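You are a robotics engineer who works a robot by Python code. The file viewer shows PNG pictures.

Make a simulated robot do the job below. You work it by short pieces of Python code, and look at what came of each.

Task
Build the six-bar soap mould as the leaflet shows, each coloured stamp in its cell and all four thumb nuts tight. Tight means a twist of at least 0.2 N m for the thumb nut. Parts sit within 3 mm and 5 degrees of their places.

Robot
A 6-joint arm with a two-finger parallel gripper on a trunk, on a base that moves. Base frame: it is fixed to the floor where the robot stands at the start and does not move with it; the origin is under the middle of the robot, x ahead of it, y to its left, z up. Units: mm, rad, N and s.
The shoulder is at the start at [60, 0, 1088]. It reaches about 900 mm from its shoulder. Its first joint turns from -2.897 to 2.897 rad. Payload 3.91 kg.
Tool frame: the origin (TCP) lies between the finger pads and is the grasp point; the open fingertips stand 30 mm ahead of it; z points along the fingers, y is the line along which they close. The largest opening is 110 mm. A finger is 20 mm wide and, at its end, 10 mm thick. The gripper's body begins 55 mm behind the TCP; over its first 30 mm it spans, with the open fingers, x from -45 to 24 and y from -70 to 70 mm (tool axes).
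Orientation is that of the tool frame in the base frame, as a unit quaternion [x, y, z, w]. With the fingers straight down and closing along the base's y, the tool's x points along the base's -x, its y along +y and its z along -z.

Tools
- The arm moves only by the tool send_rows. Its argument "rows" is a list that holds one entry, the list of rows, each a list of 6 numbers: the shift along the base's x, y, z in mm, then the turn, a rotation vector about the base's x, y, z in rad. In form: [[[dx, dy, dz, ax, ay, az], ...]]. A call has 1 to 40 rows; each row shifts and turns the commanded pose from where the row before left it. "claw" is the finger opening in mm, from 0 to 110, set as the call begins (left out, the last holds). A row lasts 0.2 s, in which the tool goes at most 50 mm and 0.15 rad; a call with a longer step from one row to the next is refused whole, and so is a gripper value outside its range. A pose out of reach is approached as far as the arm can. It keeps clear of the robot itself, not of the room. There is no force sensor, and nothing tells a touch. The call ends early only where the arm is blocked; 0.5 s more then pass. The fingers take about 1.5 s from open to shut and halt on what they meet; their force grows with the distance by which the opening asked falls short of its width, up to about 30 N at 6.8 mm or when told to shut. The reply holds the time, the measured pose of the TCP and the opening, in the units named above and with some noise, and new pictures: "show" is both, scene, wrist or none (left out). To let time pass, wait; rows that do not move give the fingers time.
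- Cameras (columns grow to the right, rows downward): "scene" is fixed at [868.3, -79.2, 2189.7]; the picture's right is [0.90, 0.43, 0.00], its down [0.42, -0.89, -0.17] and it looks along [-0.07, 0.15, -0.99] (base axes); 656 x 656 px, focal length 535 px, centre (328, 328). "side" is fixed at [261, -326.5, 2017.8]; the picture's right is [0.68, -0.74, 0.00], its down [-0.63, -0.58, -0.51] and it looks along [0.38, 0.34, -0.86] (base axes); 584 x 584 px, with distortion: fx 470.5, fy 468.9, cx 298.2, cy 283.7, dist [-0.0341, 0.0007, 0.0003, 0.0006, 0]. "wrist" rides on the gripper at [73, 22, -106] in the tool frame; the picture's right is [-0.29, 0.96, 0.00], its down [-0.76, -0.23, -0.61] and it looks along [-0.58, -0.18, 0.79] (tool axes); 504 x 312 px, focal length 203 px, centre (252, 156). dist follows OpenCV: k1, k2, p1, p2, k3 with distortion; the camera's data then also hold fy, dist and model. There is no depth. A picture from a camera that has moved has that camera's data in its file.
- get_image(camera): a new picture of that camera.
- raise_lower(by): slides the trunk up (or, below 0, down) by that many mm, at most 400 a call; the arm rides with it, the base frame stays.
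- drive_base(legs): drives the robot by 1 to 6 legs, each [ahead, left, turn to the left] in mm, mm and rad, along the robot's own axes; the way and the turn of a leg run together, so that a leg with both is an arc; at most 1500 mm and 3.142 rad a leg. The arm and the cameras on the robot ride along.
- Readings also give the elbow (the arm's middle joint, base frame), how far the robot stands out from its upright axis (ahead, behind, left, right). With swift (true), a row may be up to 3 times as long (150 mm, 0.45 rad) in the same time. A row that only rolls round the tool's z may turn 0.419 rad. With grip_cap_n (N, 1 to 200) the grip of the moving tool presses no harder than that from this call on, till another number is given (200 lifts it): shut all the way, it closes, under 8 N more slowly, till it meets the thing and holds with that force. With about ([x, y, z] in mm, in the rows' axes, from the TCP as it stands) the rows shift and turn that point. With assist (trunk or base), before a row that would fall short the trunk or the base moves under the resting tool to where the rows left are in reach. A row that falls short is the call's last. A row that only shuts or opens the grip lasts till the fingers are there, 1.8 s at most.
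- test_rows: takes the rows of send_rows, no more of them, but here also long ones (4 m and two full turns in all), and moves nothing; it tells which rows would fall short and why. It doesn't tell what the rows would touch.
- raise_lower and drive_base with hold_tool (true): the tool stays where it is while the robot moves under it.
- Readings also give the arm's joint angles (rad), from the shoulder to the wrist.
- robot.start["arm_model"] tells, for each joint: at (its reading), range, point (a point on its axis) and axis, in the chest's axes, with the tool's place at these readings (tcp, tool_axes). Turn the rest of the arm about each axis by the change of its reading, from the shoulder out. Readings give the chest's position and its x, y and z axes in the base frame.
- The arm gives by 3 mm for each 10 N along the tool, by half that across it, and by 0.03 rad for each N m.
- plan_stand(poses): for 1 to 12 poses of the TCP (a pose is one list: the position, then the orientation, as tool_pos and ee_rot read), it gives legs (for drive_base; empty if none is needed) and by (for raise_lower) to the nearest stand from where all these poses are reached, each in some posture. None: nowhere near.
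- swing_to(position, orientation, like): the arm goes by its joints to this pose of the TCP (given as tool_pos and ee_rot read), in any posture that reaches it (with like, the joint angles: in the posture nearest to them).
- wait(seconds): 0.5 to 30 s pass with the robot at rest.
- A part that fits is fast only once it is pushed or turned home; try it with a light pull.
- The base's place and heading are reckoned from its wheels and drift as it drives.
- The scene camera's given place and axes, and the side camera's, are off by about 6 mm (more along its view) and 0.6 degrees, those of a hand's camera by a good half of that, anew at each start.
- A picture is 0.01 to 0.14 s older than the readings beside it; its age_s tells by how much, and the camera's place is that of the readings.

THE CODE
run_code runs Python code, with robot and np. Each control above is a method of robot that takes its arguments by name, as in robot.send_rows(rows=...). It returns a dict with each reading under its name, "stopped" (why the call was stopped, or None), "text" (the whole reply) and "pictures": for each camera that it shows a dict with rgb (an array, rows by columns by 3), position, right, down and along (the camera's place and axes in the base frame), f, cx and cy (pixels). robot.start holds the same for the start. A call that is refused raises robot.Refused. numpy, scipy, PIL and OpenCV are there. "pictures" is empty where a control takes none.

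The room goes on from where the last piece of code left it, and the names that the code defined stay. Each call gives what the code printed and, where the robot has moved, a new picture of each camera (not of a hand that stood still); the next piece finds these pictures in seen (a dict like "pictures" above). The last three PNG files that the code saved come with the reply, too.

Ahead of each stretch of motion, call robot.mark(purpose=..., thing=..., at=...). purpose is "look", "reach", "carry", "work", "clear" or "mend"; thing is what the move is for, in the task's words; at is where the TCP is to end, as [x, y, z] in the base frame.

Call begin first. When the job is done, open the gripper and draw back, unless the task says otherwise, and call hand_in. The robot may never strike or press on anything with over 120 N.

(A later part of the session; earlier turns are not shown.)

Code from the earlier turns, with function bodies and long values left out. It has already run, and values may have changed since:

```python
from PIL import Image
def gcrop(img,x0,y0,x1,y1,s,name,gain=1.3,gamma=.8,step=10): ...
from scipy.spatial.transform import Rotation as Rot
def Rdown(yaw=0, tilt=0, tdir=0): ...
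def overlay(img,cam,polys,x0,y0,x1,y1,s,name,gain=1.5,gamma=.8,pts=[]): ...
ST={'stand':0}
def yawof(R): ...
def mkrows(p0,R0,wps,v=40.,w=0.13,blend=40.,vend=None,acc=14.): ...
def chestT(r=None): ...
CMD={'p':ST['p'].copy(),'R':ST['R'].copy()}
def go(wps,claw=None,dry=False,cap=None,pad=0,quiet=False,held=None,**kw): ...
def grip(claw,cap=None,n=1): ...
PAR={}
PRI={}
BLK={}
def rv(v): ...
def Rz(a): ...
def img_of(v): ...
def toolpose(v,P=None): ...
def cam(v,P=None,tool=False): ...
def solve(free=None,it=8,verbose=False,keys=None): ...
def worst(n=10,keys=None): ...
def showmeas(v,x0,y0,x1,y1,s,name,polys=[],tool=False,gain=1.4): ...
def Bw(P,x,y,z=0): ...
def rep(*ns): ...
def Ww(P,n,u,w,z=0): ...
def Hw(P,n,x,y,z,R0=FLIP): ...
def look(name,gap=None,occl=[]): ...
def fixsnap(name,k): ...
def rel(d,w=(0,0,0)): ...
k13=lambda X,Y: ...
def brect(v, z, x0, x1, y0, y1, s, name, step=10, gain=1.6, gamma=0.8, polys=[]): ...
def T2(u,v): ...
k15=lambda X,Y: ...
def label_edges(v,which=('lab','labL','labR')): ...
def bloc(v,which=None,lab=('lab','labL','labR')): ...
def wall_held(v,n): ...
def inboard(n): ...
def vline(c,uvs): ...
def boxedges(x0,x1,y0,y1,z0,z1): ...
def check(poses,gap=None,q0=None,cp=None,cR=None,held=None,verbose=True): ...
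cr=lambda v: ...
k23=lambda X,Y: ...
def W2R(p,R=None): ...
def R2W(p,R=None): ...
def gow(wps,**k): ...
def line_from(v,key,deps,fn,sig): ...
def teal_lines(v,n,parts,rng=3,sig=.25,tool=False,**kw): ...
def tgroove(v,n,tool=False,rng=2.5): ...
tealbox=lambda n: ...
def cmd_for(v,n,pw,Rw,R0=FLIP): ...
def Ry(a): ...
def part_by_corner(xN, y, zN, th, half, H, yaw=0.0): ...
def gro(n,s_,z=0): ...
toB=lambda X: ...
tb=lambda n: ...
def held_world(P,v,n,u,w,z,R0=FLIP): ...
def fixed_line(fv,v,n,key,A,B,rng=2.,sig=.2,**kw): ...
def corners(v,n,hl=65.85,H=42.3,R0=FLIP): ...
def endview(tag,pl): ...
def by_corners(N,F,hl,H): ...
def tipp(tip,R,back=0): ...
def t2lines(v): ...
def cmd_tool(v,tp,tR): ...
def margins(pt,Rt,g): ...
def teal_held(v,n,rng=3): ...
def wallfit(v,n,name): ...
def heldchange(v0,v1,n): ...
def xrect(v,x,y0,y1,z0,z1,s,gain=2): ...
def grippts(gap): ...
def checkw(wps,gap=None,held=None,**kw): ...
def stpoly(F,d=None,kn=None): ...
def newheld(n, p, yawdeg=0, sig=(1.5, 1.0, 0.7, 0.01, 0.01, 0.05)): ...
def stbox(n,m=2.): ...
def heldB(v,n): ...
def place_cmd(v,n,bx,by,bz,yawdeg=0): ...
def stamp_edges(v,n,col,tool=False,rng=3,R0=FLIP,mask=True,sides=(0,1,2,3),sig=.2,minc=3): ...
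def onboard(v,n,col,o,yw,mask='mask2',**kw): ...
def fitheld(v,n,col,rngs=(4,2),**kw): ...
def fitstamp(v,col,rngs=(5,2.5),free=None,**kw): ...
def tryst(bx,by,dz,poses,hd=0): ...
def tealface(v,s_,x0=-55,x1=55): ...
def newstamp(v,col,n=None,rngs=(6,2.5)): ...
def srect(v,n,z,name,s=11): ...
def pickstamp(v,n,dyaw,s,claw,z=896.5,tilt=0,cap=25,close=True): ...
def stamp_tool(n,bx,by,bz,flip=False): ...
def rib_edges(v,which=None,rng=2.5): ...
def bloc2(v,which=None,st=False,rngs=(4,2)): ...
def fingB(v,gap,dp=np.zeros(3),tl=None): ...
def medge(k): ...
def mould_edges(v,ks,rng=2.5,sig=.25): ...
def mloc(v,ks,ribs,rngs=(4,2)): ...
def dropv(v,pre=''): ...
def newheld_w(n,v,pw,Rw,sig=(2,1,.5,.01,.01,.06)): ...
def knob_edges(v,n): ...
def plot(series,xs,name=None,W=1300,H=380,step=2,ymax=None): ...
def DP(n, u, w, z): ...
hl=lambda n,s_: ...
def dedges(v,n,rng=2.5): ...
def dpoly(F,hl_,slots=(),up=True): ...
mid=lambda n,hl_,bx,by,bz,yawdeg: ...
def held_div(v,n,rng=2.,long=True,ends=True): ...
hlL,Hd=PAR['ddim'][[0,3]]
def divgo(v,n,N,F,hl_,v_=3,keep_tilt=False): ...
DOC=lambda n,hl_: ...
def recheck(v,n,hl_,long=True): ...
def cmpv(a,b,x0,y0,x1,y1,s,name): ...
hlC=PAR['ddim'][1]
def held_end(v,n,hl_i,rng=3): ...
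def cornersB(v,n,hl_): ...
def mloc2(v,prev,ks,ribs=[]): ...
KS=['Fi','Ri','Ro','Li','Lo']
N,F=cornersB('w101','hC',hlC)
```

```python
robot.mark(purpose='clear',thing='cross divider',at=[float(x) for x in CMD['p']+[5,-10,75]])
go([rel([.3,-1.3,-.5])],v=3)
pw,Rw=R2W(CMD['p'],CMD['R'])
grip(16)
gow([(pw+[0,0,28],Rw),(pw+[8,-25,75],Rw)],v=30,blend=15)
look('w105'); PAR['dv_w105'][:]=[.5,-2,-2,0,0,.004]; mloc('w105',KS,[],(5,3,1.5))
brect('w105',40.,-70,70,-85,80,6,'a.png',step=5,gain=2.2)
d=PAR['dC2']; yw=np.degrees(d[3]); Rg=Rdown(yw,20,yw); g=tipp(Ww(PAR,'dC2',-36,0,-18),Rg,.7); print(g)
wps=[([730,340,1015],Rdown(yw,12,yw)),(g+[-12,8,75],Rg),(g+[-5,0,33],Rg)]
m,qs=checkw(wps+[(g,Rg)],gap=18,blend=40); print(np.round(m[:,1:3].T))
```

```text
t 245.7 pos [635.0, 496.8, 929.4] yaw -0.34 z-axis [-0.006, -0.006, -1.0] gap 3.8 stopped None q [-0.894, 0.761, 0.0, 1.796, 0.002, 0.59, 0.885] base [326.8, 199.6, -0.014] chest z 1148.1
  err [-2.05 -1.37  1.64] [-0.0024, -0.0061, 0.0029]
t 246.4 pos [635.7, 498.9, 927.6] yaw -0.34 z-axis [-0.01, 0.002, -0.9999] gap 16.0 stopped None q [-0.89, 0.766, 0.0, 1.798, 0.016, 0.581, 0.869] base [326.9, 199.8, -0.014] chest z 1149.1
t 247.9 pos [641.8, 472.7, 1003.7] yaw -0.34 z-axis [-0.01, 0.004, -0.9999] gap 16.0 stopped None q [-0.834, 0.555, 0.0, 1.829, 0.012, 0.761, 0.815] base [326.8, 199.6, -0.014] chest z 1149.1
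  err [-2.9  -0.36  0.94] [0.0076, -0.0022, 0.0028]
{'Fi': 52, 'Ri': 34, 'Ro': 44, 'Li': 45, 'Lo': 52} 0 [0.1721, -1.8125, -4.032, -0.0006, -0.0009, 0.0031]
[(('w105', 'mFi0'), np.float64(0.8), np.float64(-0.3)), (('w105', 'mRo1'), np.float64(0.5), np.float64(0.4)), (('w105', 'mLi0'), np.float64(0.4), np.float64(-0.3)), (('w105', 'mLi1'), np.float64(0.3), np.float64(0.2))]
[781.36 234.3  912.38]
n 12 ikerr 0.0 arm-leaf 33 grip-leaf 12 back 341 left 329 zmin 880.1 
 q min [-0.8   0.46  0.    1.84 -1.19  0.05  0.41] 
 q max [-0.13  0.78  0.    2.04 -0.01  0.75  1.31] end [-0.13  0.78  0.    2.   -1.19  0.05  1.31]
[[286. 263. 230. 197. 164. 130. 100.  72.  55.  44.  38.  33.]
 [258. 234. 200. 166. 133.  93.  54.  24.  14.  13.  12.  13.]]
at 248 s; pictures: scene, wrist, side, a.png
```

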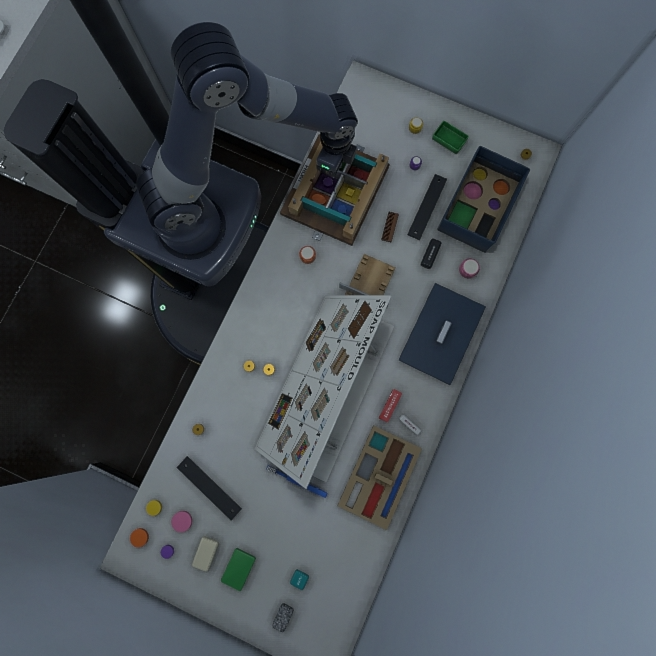

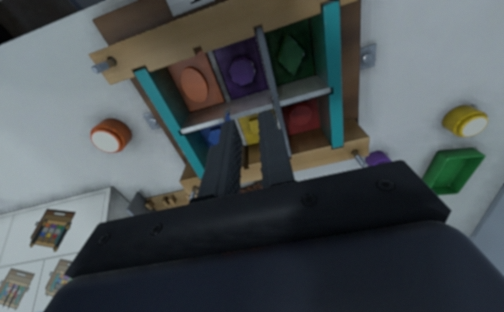

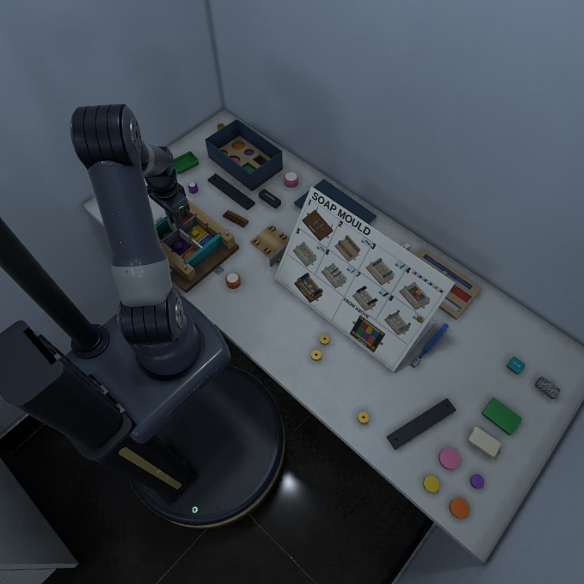

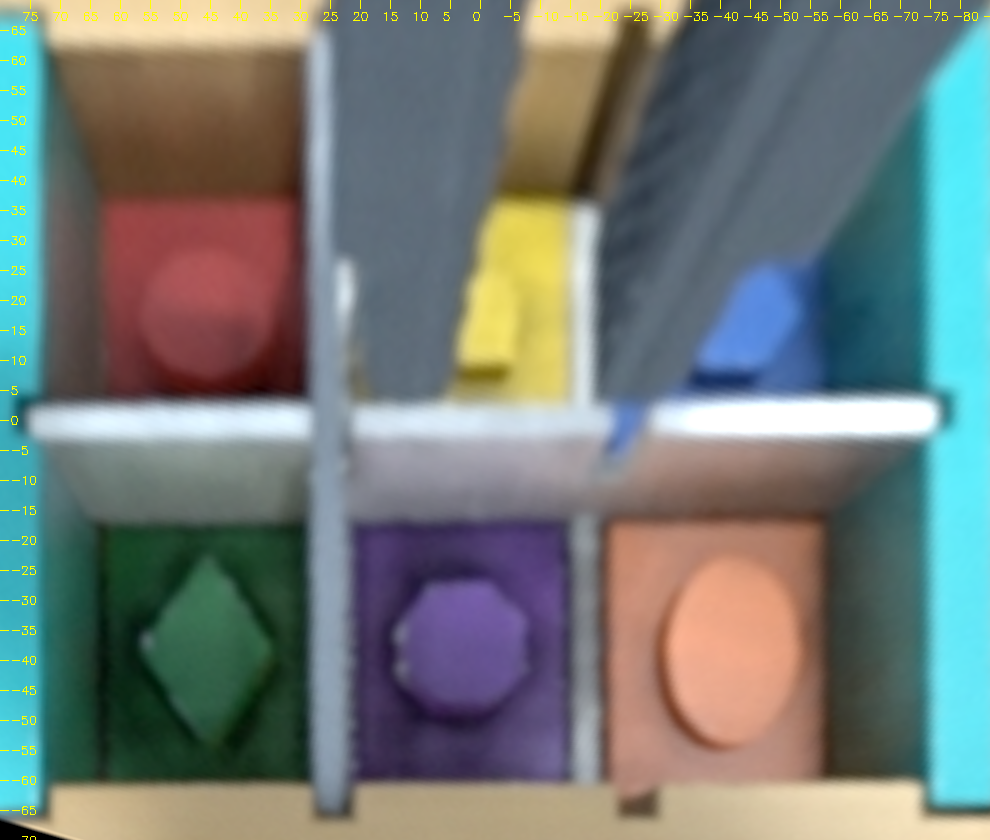

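```python
cpW,cRW=R2W(*chestT())
for tl,u in((10,-45),(12,-44),(14,-43),(16,-41)):
    Rg=Rdown(yw,tl,yw); g=tipp(Ww(PAR,'dC2',u,0,-16),Rg,.7); gm=tipp(Bw(PAR,u+.6,-25.6,24),Rdown(.5,tl,.5),.7)
    m,qs=check([(g,Rg),(g+[0,0,25],Rg),(gm+[0,0,48],Rdown(.5,tl,.5)),(gm,Rdown(.5,tl,.5))],gap=16,q0=[-.1,.8,0,1.8,0,.4,.1],cp=cpW,cR=cRW,verbose=False)
    print(tl,u,'leaf',np.round(m[:2,2],1),'q4',qs[:,4].round(2),'q5',qs[:,5].round(2),'rear edge',round(u+.6-10/np.cos(np.radians(tl))-18.2*np.tan(np.radians(tl)),1))
```

```text
10 -45 leaf [10.4 13.4] q4 [-0.07 -0.06 -0.31 -0.44] q5 [0.29 0.36 0.49 0.34] rear edge -57.8
12 -44 leaf [12.5 13.4] q4 [-0.1  -0.08 -0.39 -0.56] q5 [0.24 0.31 0.47 0.32] rear edge -57.5
14 -43 leaf [13.6 13.4] q4 [-0.16 -0.11 -0.48 -0.7 ] q5 [0.19 0.25 0.45 0.32] rear edge -57.2
16 -41 leaf [13.6 13.5] q4 [-0.25 -0.17 -0.57 -0.84] q5 [0.13 0.2  0.44 0.32] rear edge -56.0
at 248 s; pictures: none, as the robot has not moved
```

```python
Rg=Rdown(yw,12,yw); g=tipp(Ww(PAR,'dC2',-44,0,-16.5),Rg,.7)
wps=[([725,340,1015],Rdown(yw,8,yw)),(g+[-14,10,70],Rg),(g+[-4,1.5,30],Rg)]
m,qs=checkw(wps,gap=16,blend=40)
robot.mark(purpose='reach',thing='cross divider',at=[float(x) for x in W2R(g)])
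gow(wps,blend=40)
look('w106')
for r_ in(4,1.5): o=[dedges('w106',n,r_) for n in('dC2',)]; solve(free=['dv_w106'])
print(o); rep('dv_w106','dC2'); worst(5,lambda k:k[0]=='w106'); pt,Rt=toolpose('w106'); print(pt,Rt.T@(PAR['dC2'][:3]-pt),yawof(Rt))
showmeas('w106',40,0,330,220,4,'a.png',sum([dpoly(lambda u,w,z,n=n:Ww(PAR,n,u,w,z),PAR['ddim'][1]) for n in('dC2',)],[])+[[[741,197,866],[815,198.5,995]]])
fixsnap('D8','D'); gcrop(img_of('D8'),220,170,340,290,8,'b.png',gain=1.8)
```

```text
n 11 ikerr 0.0 arm-leaf 46 grip-leaf 15 back 339 left 329 zmin 913.0 
 q min [-0.8   0.48  0.    1.84 -0.11  0.31  0.2 ] 
 q max [-0.13  0.68  0.    1.97 -0.    0.75  0.8 ] end [-0.13  0.68  0.    1.95 -0.08  0.31  0.2 ]
t 250.5 pos [772.7, 237.0, 947.0] yaw -0.50 z-axis [0.2148, 0.0051, -0.9766] gap 16.0 stopped None q [-0.124, 0.663, 0.0, 1.957, -0.066, 0.305, 0.182] base [326.8, 199.6, -0.014] chest z 1148.6
  err [-1.16  0.21  1.94] [0.0068, -0.0071, 0.0036]
[[12, 10, 6, 0]]
dv_w106 [0.0089, 0.8094, -0.1027, -0.0001, -0.0002, -0.0013] sd [0.6, 0.151, 0.577, 0.002, 0.002, 0.002]
dC2 [827.8551, 234.45, 901.5291, 0.0031] sd [0.114, 0.263, 0.33, 0.002]
[(('w106', 'dC2tl0'), np.float64(1.0), np.float64(-0.1)), (('w106', 'dC2br'), np.float64(0.6), np.float64(-0.3)), (('w106', 'dC2tr0'), np.float64(0.5), np.float64(0.4))]
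[773.   235.76 946.28] [-43.81  -1.71  55.59] 0.16284014376928233
at 250 s; pictures: scene, wrist, side, a.png, b.png
```

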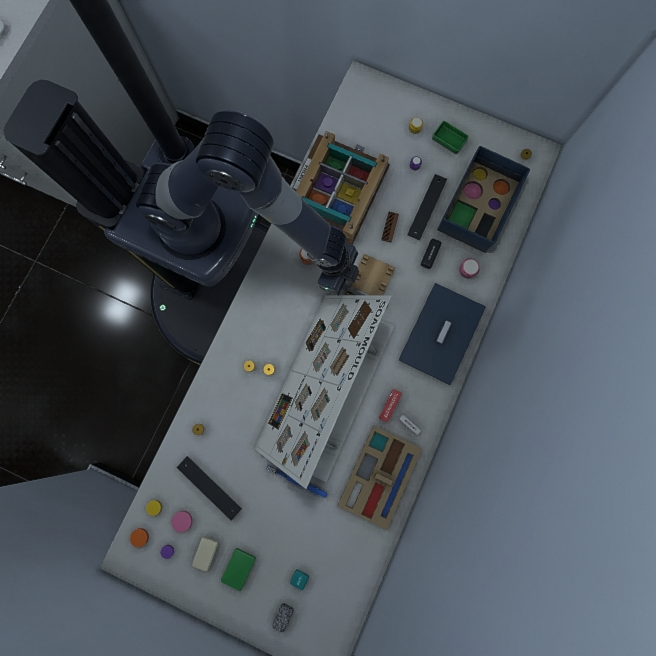

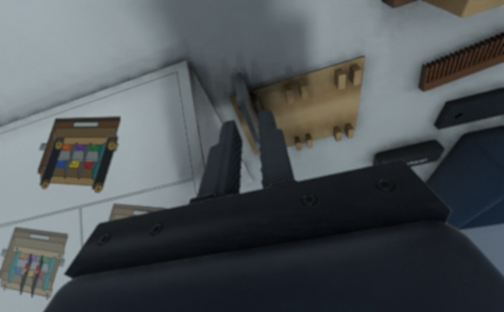

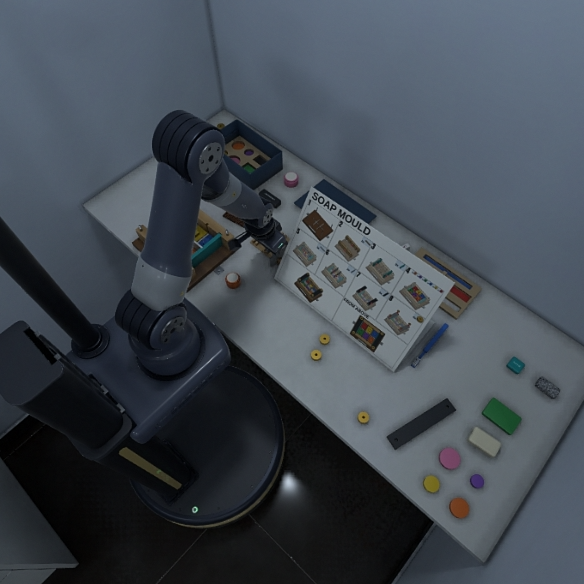

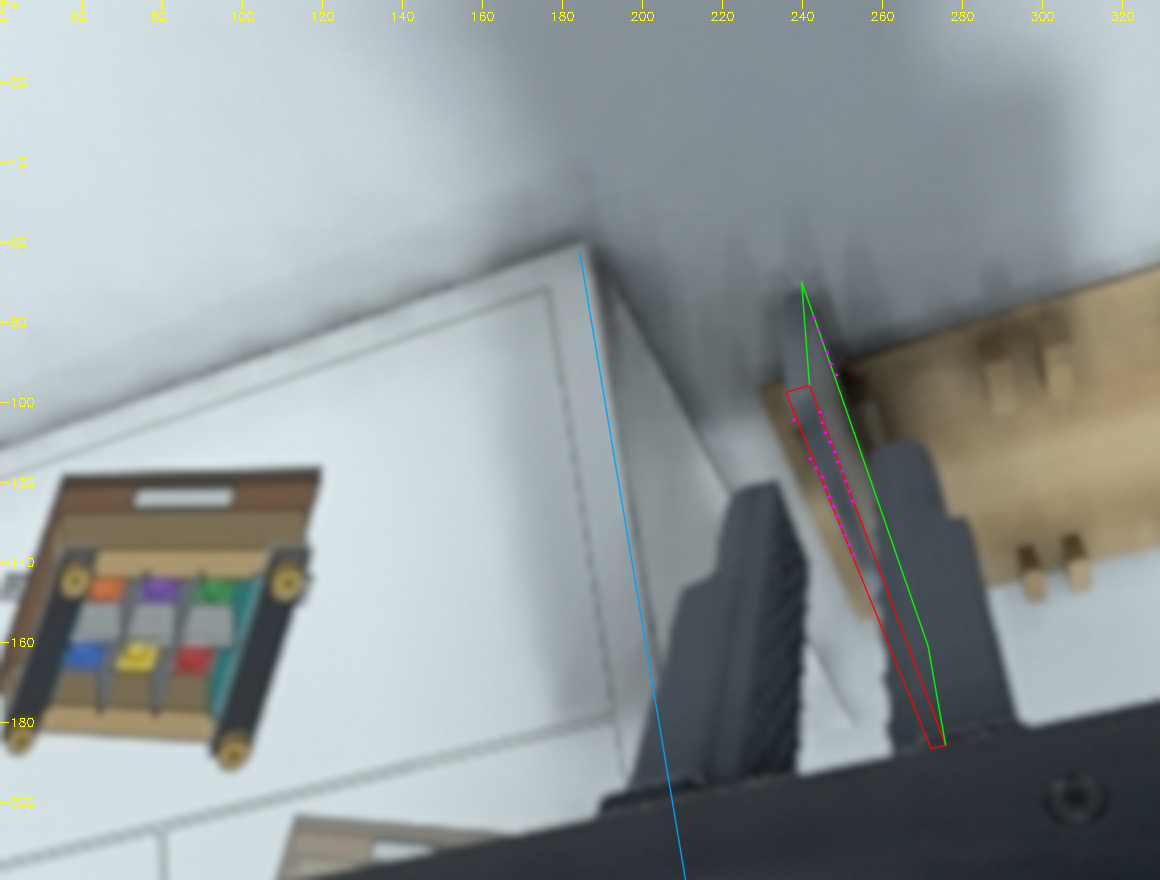

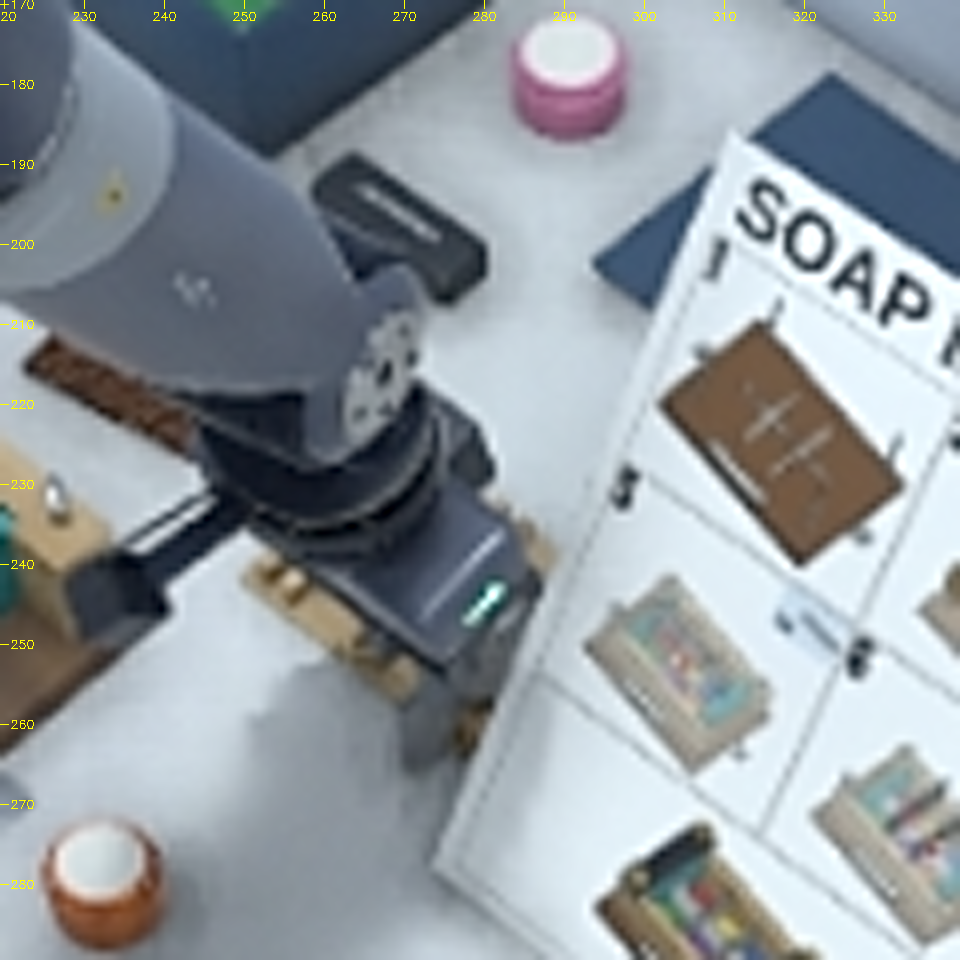

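```python
p,R=cmd_tool('w106',g,Rg); print(p-CMD['p'],np.degrees(Rot.from_matrix(R@CMD['R'].T).as_rotvec())); p[0]=min(p[0],CMD['p'][0]+4.3); p[2]=CMD['p'][2]-31
go([(p+[-1.5,0,16],R),(p,R)],v=14,blend=6)
grip(0,cap=200)
look('w107'); d=PAR['dC2']
newheld_w('hD','w107',d[:3],Rz(d[3]),sig=(1.5,.3,.7,.003,.006,.003))
for i,val in((1,.1),(3,.0),(5,.001)): PAR['hD'][i]=PRI['hD'][0][i]=val
for r_ in(3,1.5):
    o=[held_div('w107','hD',r_,False),held_end('w107','hD',1,r_)]; solve(free=['hD'])
print(o); rep('hD')
showmeas('w107',205,55,275,135,10,'a.png',dpoly(lambda u,w,z:Hw(PAR,'hD',u,w,z),hlC),tool=True,gain=2.2)
fixsnap('D9','D'); gcrop(img_of('D9'),220,170,340,290,8,'b.png',gain=1.8)
```

```text
[  4.45  -1.53 -31.22] [-0.25  0.56 -0.04]
t 251.5 pos [778.5, 235.6, 914.8] yaw -0.48 z-axis [0.2089, 0.0011, -0.9779] gap 16.0 stopped None q [-0.12, 0.763, 0.0, 1.93, -0.094, 0.241, 0.206] base [326.9, 199.6, -0.014] chest z 1148.7
  err [0.34 0.34 0.74] [0.0071, -0.0108, 0.0038]
t 252.0 pos [778.3, 235.6, 914.4] yaw -0.47 z-axis [0.2068, -0.0008, -0.9784] gap 3.7 stopped None q [-0.12, 0.764, 0.0, 1.93, -0.098, 0.241, 0.208] base [326.8, 199.7, -0.014] chest z 1148.6
hD [-46.9   -0.16  22.9 ] [-0.07 12.02  0.16]
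[[0, 0, 6, 6, 0], [12, 3]]
hD [-47.2762, -0.0997, 22.674, -0.0025, 0.208, -0.0013] sd [0.257, 0.185, 0.664, 0.003, 0.006, 0.003]
at 252 s; pictures: scene, wrist, side, a.png, b.png
```

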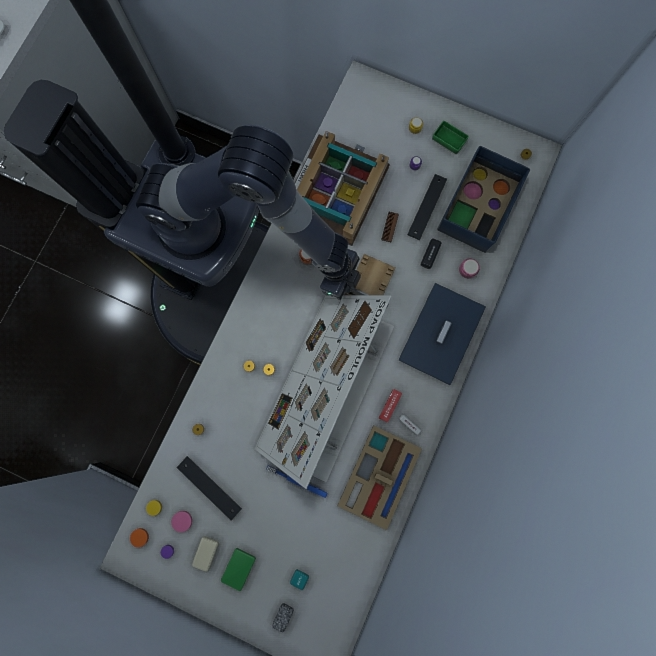

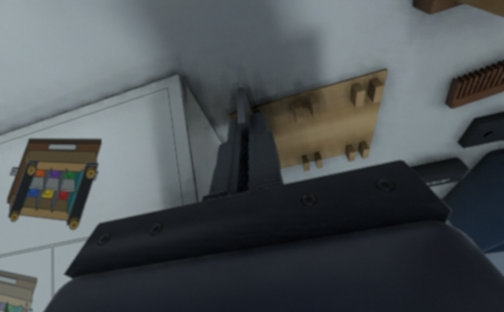

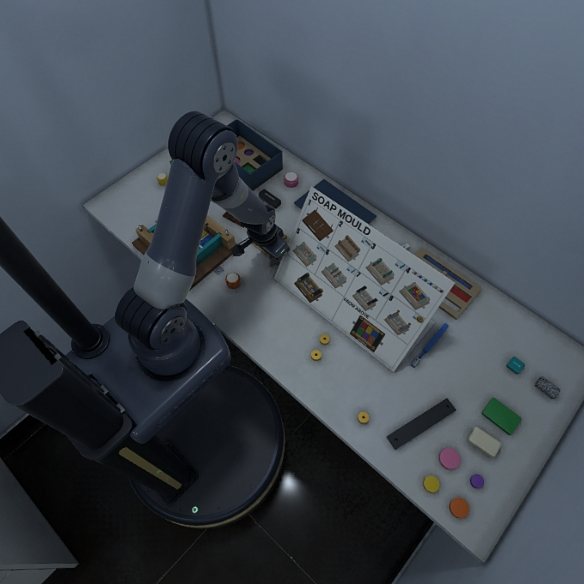

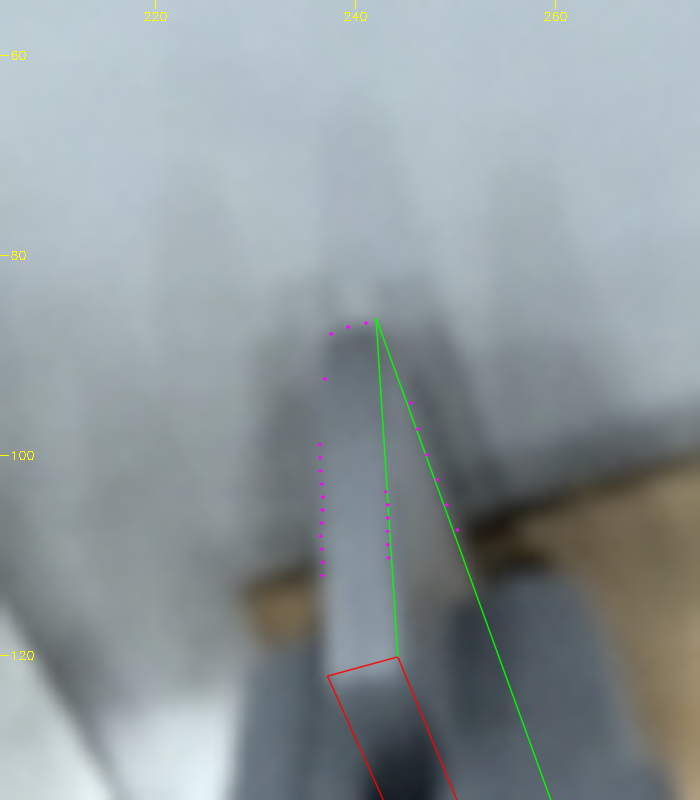

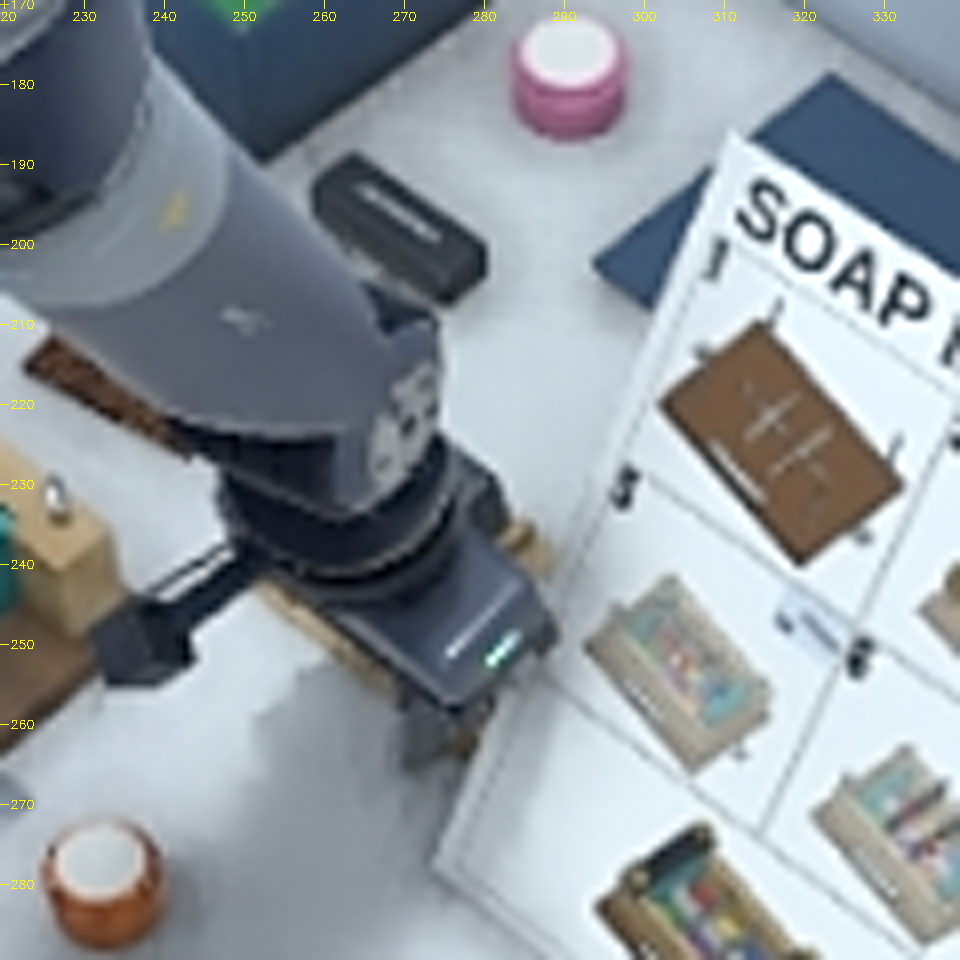

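```python
nL=rv(PAR['hL'][3:])[:,1]; nC=rv(PAR['hC'][3:])[:,1]; n0=(nL+nC)/2; print(nL*1e3,nC*1e3,rv(PAR['hD'][3:])[:,1]*1e3)
PRI['hD'][1][[3,5]]=.02; BLK['hDn','n']=(['hD'],lambda P,n0=n0:(rv(P['hD'][3:])[:,1]-n0)[[0,2]]/.0012); solve(free=['hD']); rep('hD')
tp,tR=mid('hD',0,.6,-25.7,0,0); hp,_=mid('hD',0,.6,-25.7,42+7,0); print(tp,hp,yawof(tR),tR[:,2])
hp=hp+[.8,1.8,1.5]
pw,Rw=R2W(CMD['p'],CMD['R']); Rh=rv([-.004,0.004,-.004])@tR
wps=[(pw+[-1,0,45],Rw),(pw+[-25,20,110],Rw),(hp+[20,-25,50],Rh),(hp+[0,0,25],Rh),(hp,Rh)]
HB=np.array([Hw(PAR,'hD',u,0,z) for u in np.linspace(-66,66,9) for z in(0,-38)])
m,qs=checkw(wps,gap=5,blend=40,held=HB)
rows_,poses_=mkrows(pw,Rw,wps,blend=40); studs=np.array([Bw(PAR,a*78,b*98,67) for a in(1,-1) for b in(1,-1)])
print('stud clearance',min(np.linalg.norm((HB@R.T+p)[:,None]-studs,axis=2).min() for p,R in poses_))
if m[:,1:3].min()>10 and 2<ST['gap']<6:
    robot.mark(purpose='carry',thing='cross divider',at=[float(x) for x in W2R(tp)])
    gow(wps,blend=40)
    look('w108',occl=[DOC('hD',hlC)]); PAR['dv_w108'][:]=[.5,-2,-2,0,0,.004]; mloc('w108',KS,[],(5,3,1.5)); corners('w108','hD',hlC,Hd)
    showmeas('w108',60,0,440,220,4,'a.png',dpoly(lambda u,w,z:held_world(PAR,'w108','hD',u,w,z),hlC))
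```

```text
[  -1.14 1000.     -1.62] [  -2.5  1000.      1.63] [   1.06 1000.     -2.65]
hD [-47.2212, -0.2134, 22.5795, -0.0007, 0.2079, 0.0013] sd [0.253, 0.136, 0.657, 0.001, 0.006, 0.001]
[600.36 442.09 930.25] [600.36 442.09 979.25] 0.599070683865364 [ 0.21  0.   -0.98]
n 13 ikerr 0.0 arm-leaf 34 grip-leaf 18 back 250 left 344 zmin 876.6 
 q min [-0.98  0.34  0.    1.93 -0.38  0.29  0.2 ] 
 q max [-0.12  0.73  0.    2.08 -0.08  0.6   1.3 ] end [-0.98  0.51  0.    2.07 -0.38  0.48  1.3 ]
stud clearance 35.641029497892106
t 255.6 pos [604.8, 447.5, 979.9] yaw -0.47 z-axis [0.2068, -0.0008, -0.9784] gap 3.7 stopped None q [-0.976, 0.503, 0.0, 2.075, -0.382, 0.475, 1.304] base [326.8, 199.7, -0.014] chest z 1147.8
  err [ 0.32  0.21 -0.85] [0.0055, -0.0044, -0.0002]
{'Fi': 53, 'Ri': 18, 'Ro': 25, 'Li': 38, 'Lo': 45} 0 [0.7821, -1.0113, -2.53, -0.0009, -0.0004, 0.003]
[(('w108', 'mRo1'), np.float64(0.8), np.float64(0.8)), (('w108', 'mFi0'), np.float64(0.5), np.float64(0.0)), (('w108', 'mLi1'), np.float64(0.3), np.float64(0.2)), (('w108', 'mLi0'), np.float64(0.3), np.float64(-0.2))]
bottom corners [-63.07 -24.97  47.13] [ 68.69 -25.19  47.23] top mid [  2.78 -25.02  86.  ]
at 256 s; pictures: scene, wrist, side, a.png
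```

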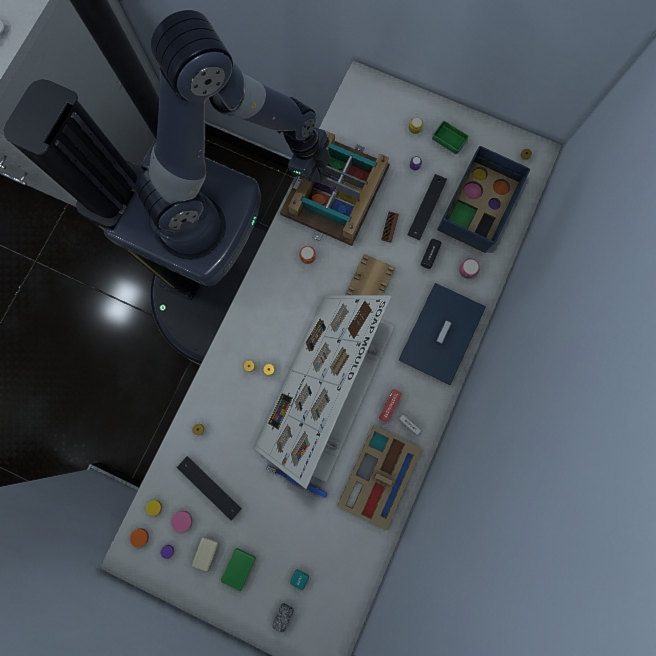

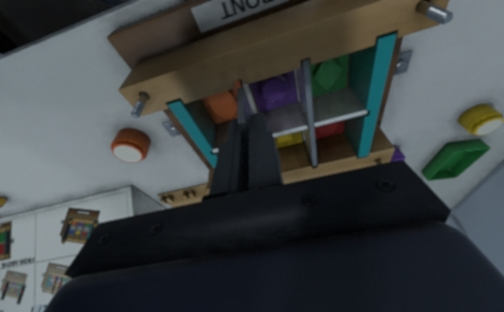

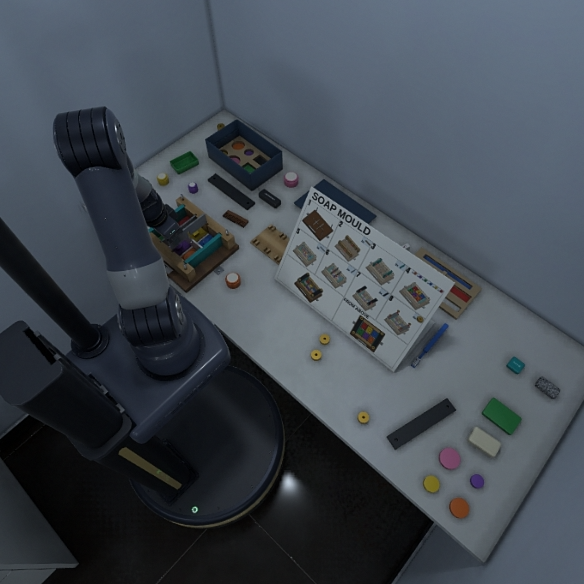

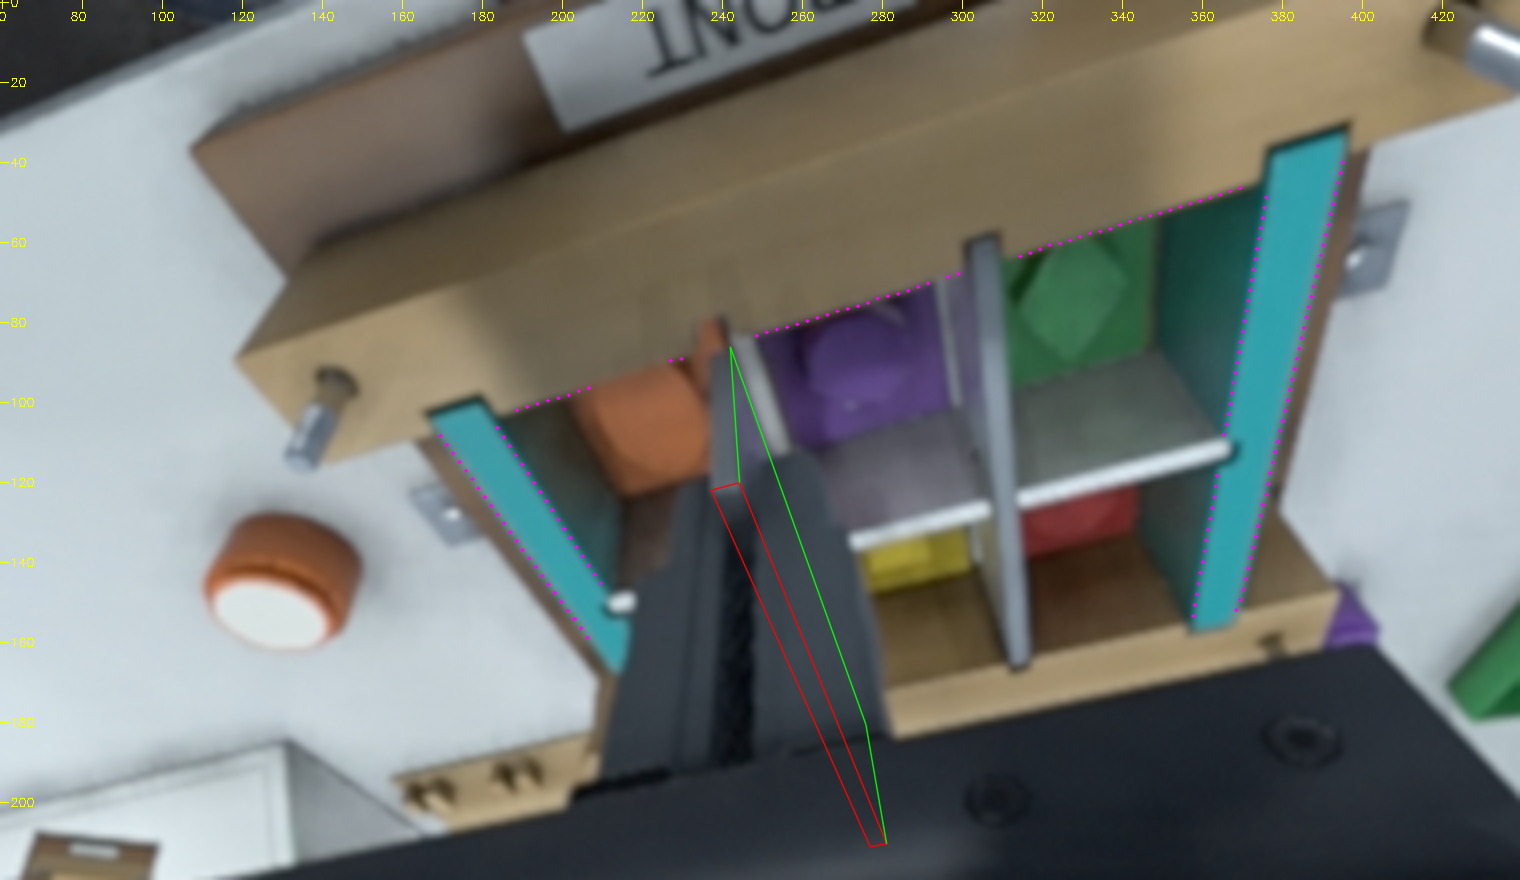

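```python
o=[held_div('w108','hD',1.5,False),held_end('w108','hD',1,1.5)]; solve(free=['hD']); print(o); rep('hD'); corners('w108','hD',hlC,Hd)
A=brect('w108',42.,-75,-45,-40,40,13,None,step=5,gain=2.0); B=brect('w108',40.,45,75,-40,40,13,None,step=5,gain=2.0); Image.fromarray(np.vstack([B,A])).save('b.png')
cmpv('w107','w108',220,75,265,135,10,'a.png')
fixsnap('S10','S'); overlay(img_of('S10'),cam('S10'),dpoly(lambda u,w,z:held_world(PAR,'w108','hD',u,w,z),hlC),300,150,400,230,10,'c.png',gain=2)
```

```text
[[0, 0, 8, 0, 0], [13, 3]]
hD [-47.2714, -0.1108, 22.5411, -0.0015, 0.2045, 0.0012] sd [0.229, 0.131, 0.652, 0.001, 0.006, 0.001]
bottom corners [-62.89 -24.85  46.95] [ 68.86 -25.05  47.51] top mid [  2.82 -24.92  86.04]
at 256 s; pictures: b.png, a.png, c.png
```

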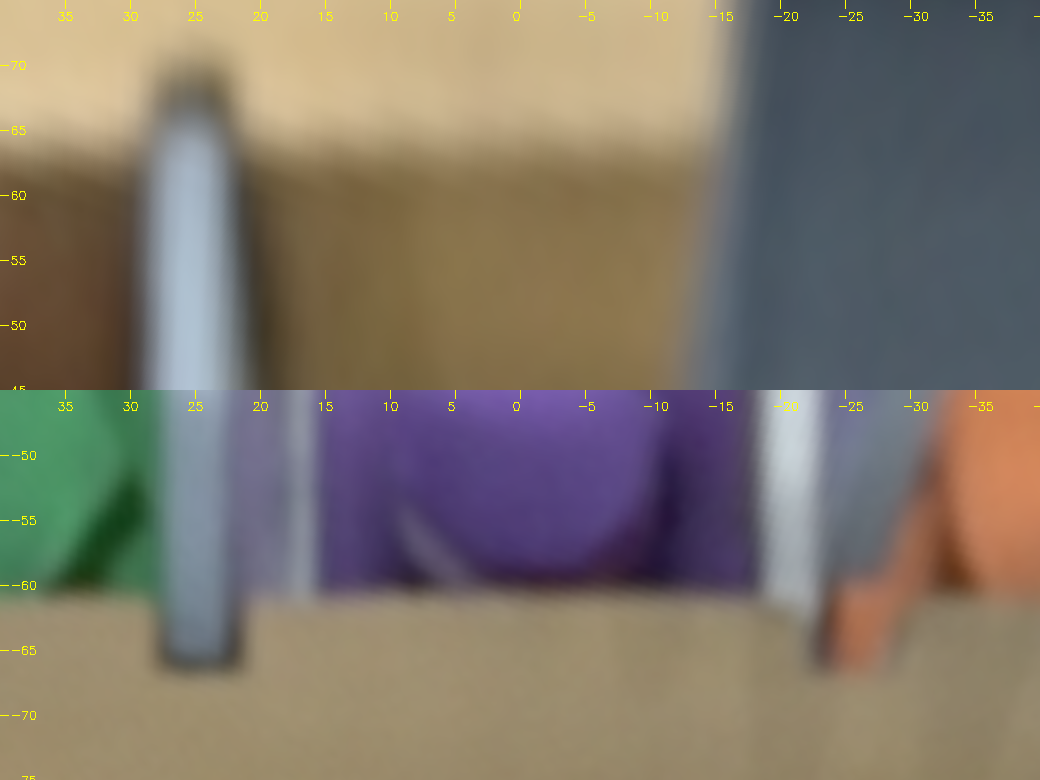

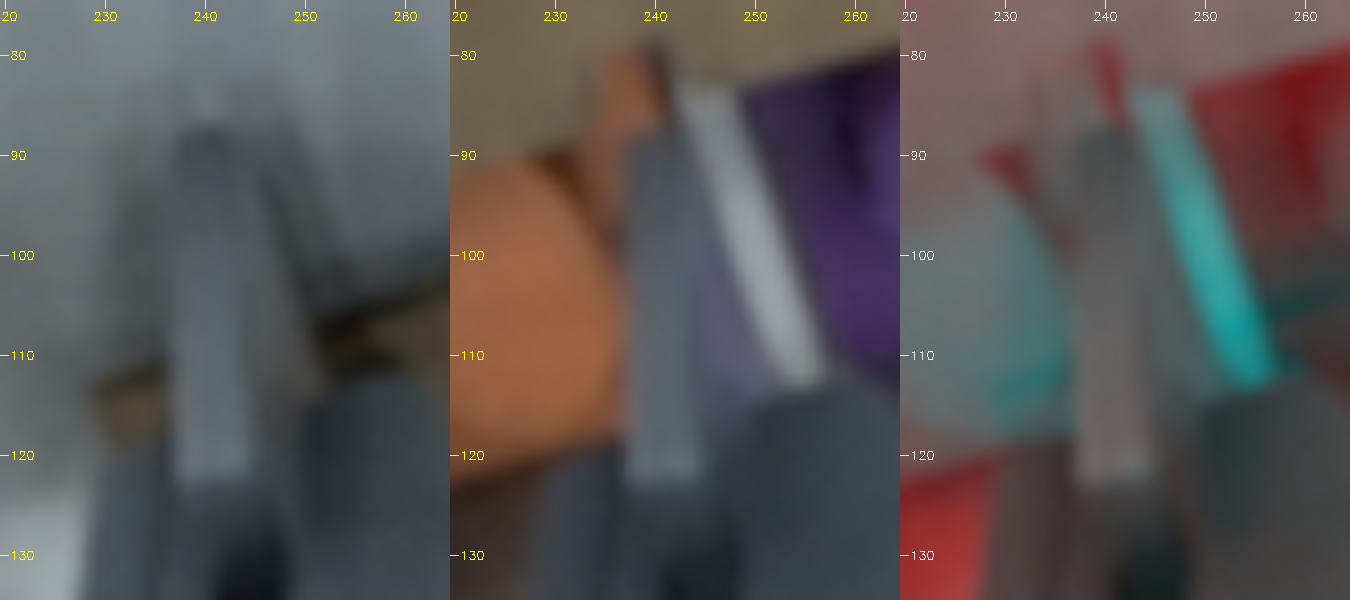

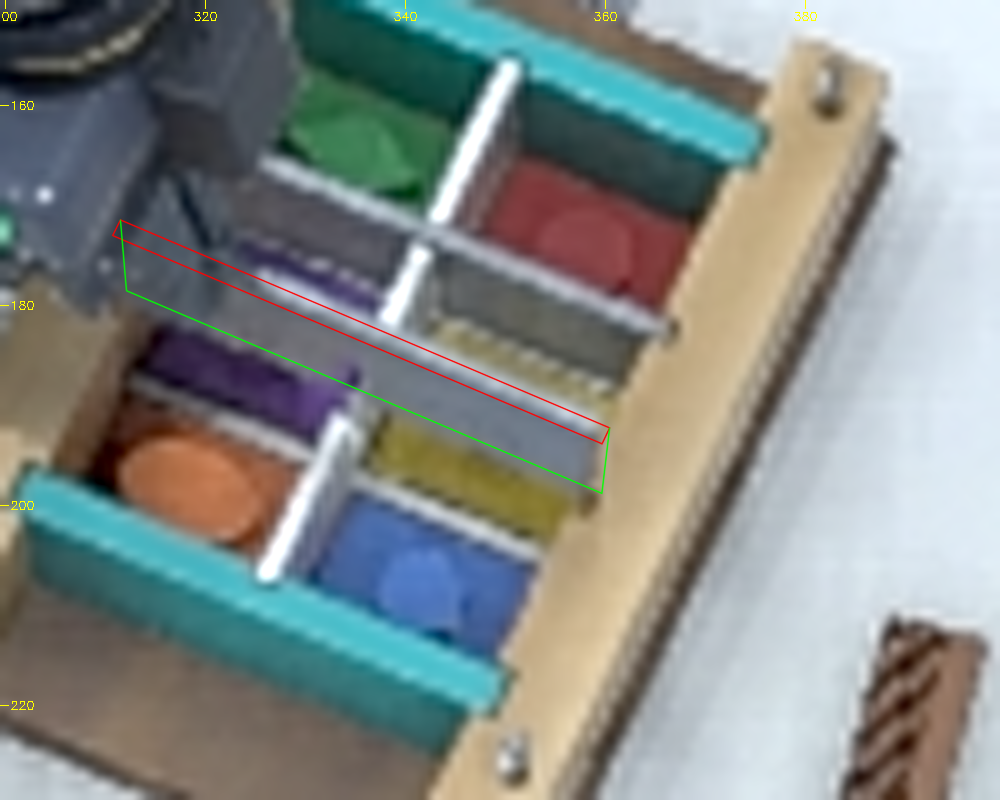

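```python
p,R=divgo('w108','hD',[.6-hlC,-25.85,45.2],[.6+hlC,-25.85,45.2],hlC)
go([(p,R)],v=3)
look('w109',occl=[DOC('hD',hlC)]); mloc2('w109','w108',KS); corners('w109','hD',hlC,Hd)
brect('w109',42.,-75,-45,-40,0,20,'b.png',step=2,gain=2.0)
```

```text
to go [-2.21 -0.95 -2.03] rot [0.0007, 0.0043, 0.0015]
t 256.5 pos [601.6, 446.2, 978.5] yaw -0.47 z-axis [0.2068, -0.0008, -0.9784] gap 3.7 stopped None q [-0.979, 0.503, 0.0, 2.082, -0.387, 0.468, 1.314] base [326.8, 199.7, -0.014] chest z 1147.8
  err [-0.71 -0.08 -0.44] [0.0048, -0.0087, -0.0017]
{'Fi': 59, 'Ri': 17, 'Ro': 24, 'Li': 37, 'Lo': 45} 0 [1.8943, -1.0298, -2.3677, -0.0018, -0.0001, 0.003]
[(('w109', 'mRo1'), np.float64(1.4), np.float64(1.3)), (('w109', 'mFi0'), np.float64(0.7), np.float64(-0.2)), (('w109', 'mFi2'), np.float64(0.4), np.float64(0.1)), (('w109', 'mFi1'), np.float64(0.3), np.float64(-0.0))]
bottom corners [-64.89 -25.82  45.78] [ 66.86 -26.02  46.58] top mid [  0.75 -25.86  85.  ]
at 256 s; pictures: scene, wrist, side, b.png
```

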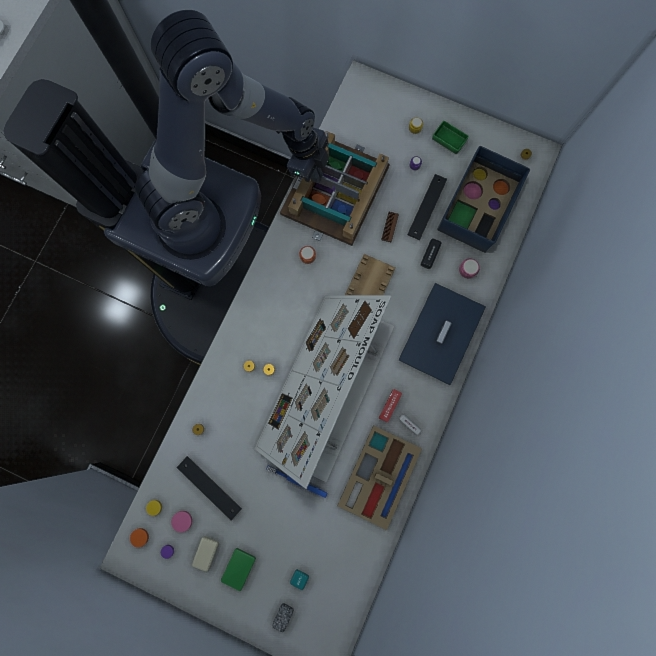

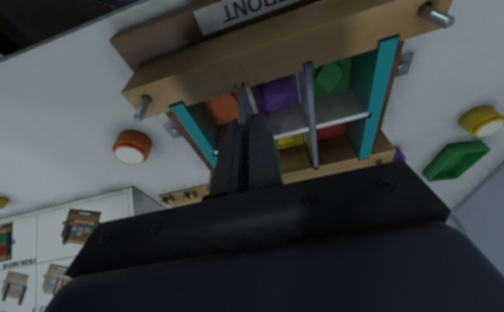

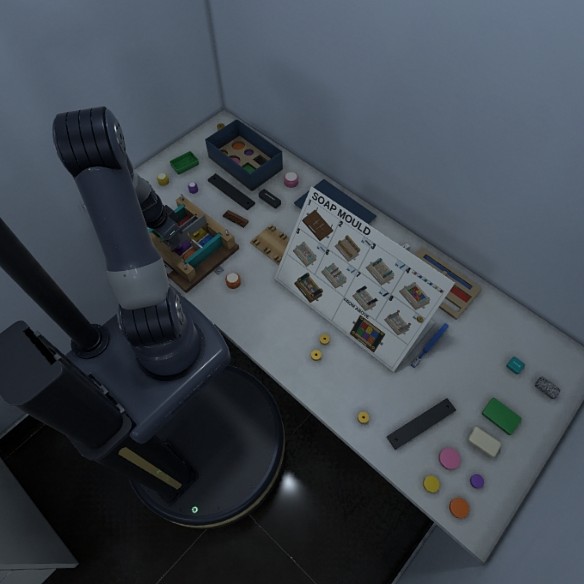

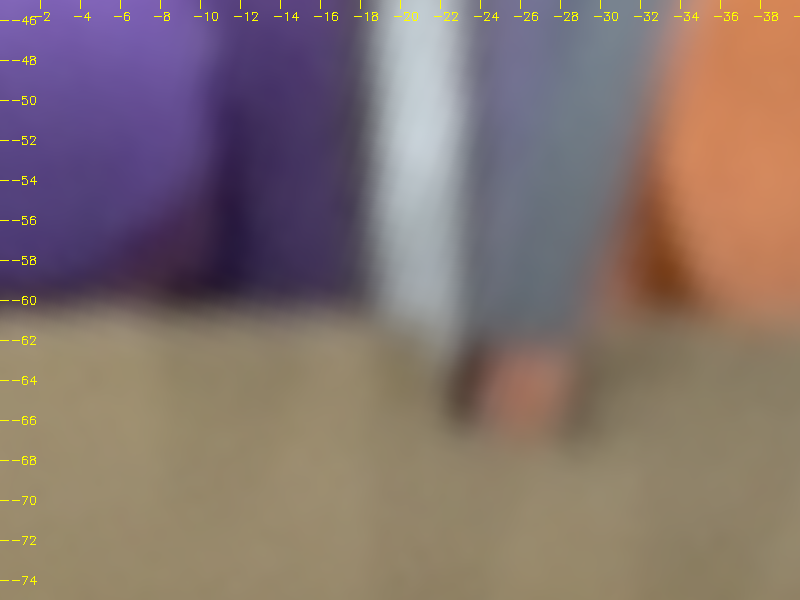

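```python
go([rel([-.35,.15,-9])],v=3.5)
look('w110',occl=[DOC('hD',hlC)]); mloc2('w110','w109',KS); corners('w110','hD',hlC,Hd)
cmpv('w109','w110',220,75,265,135,10,'a.png')
fixsnap('S11','S'); overlay(img_of('S11'),cam('S11'),dpoly(lambda u,w,z:held_world(PAR,'w110','hD',u,w,z),hlC),300,150,400,230,10,'c.png',gain=2)
```

```text
t 257.5 pos [601.7, 446.9, 970.1] yaw -0.47 z-axis [0.2109, -0.0008, -0.9775] gap 3.7 stopped None q [-0.983, 0.527, 0.0, 2.086, -0.415, 0.442, 1.347] base [326.9, 199.6, -0.014] chest z 1147.9
  err [-0.26  0.47  0.16] [0.0048, -0.0129, -0.0017]
{'Fi': 56, 'Ri': 17, 'Ro': 24, 'Li': 38, 'Lo': 38} 0 [1.5623, -1.0136, -2.7198, -0.0014, -0.0008, 0.0025]
[(('w110', 'mFi0'), np.float64(0.7), np.float64(-0.1)), (('w110', 'mRo1'), np.float64(0.5), np.float64(0.5)), (('w110', 'mLi0'), np.float64(0.4), np.float64(-0.4)), (('w110', 'mLo1'), np.float64(0.3), np.float64(0.0))]
bottom corners [-64.78 -25.67  38.05] [ 66.97 -25.75  38.92] top mid [  0.84 -25.74  77.31]
at 257 s; pictures: scene, wrist, side, a.png, c.png
```

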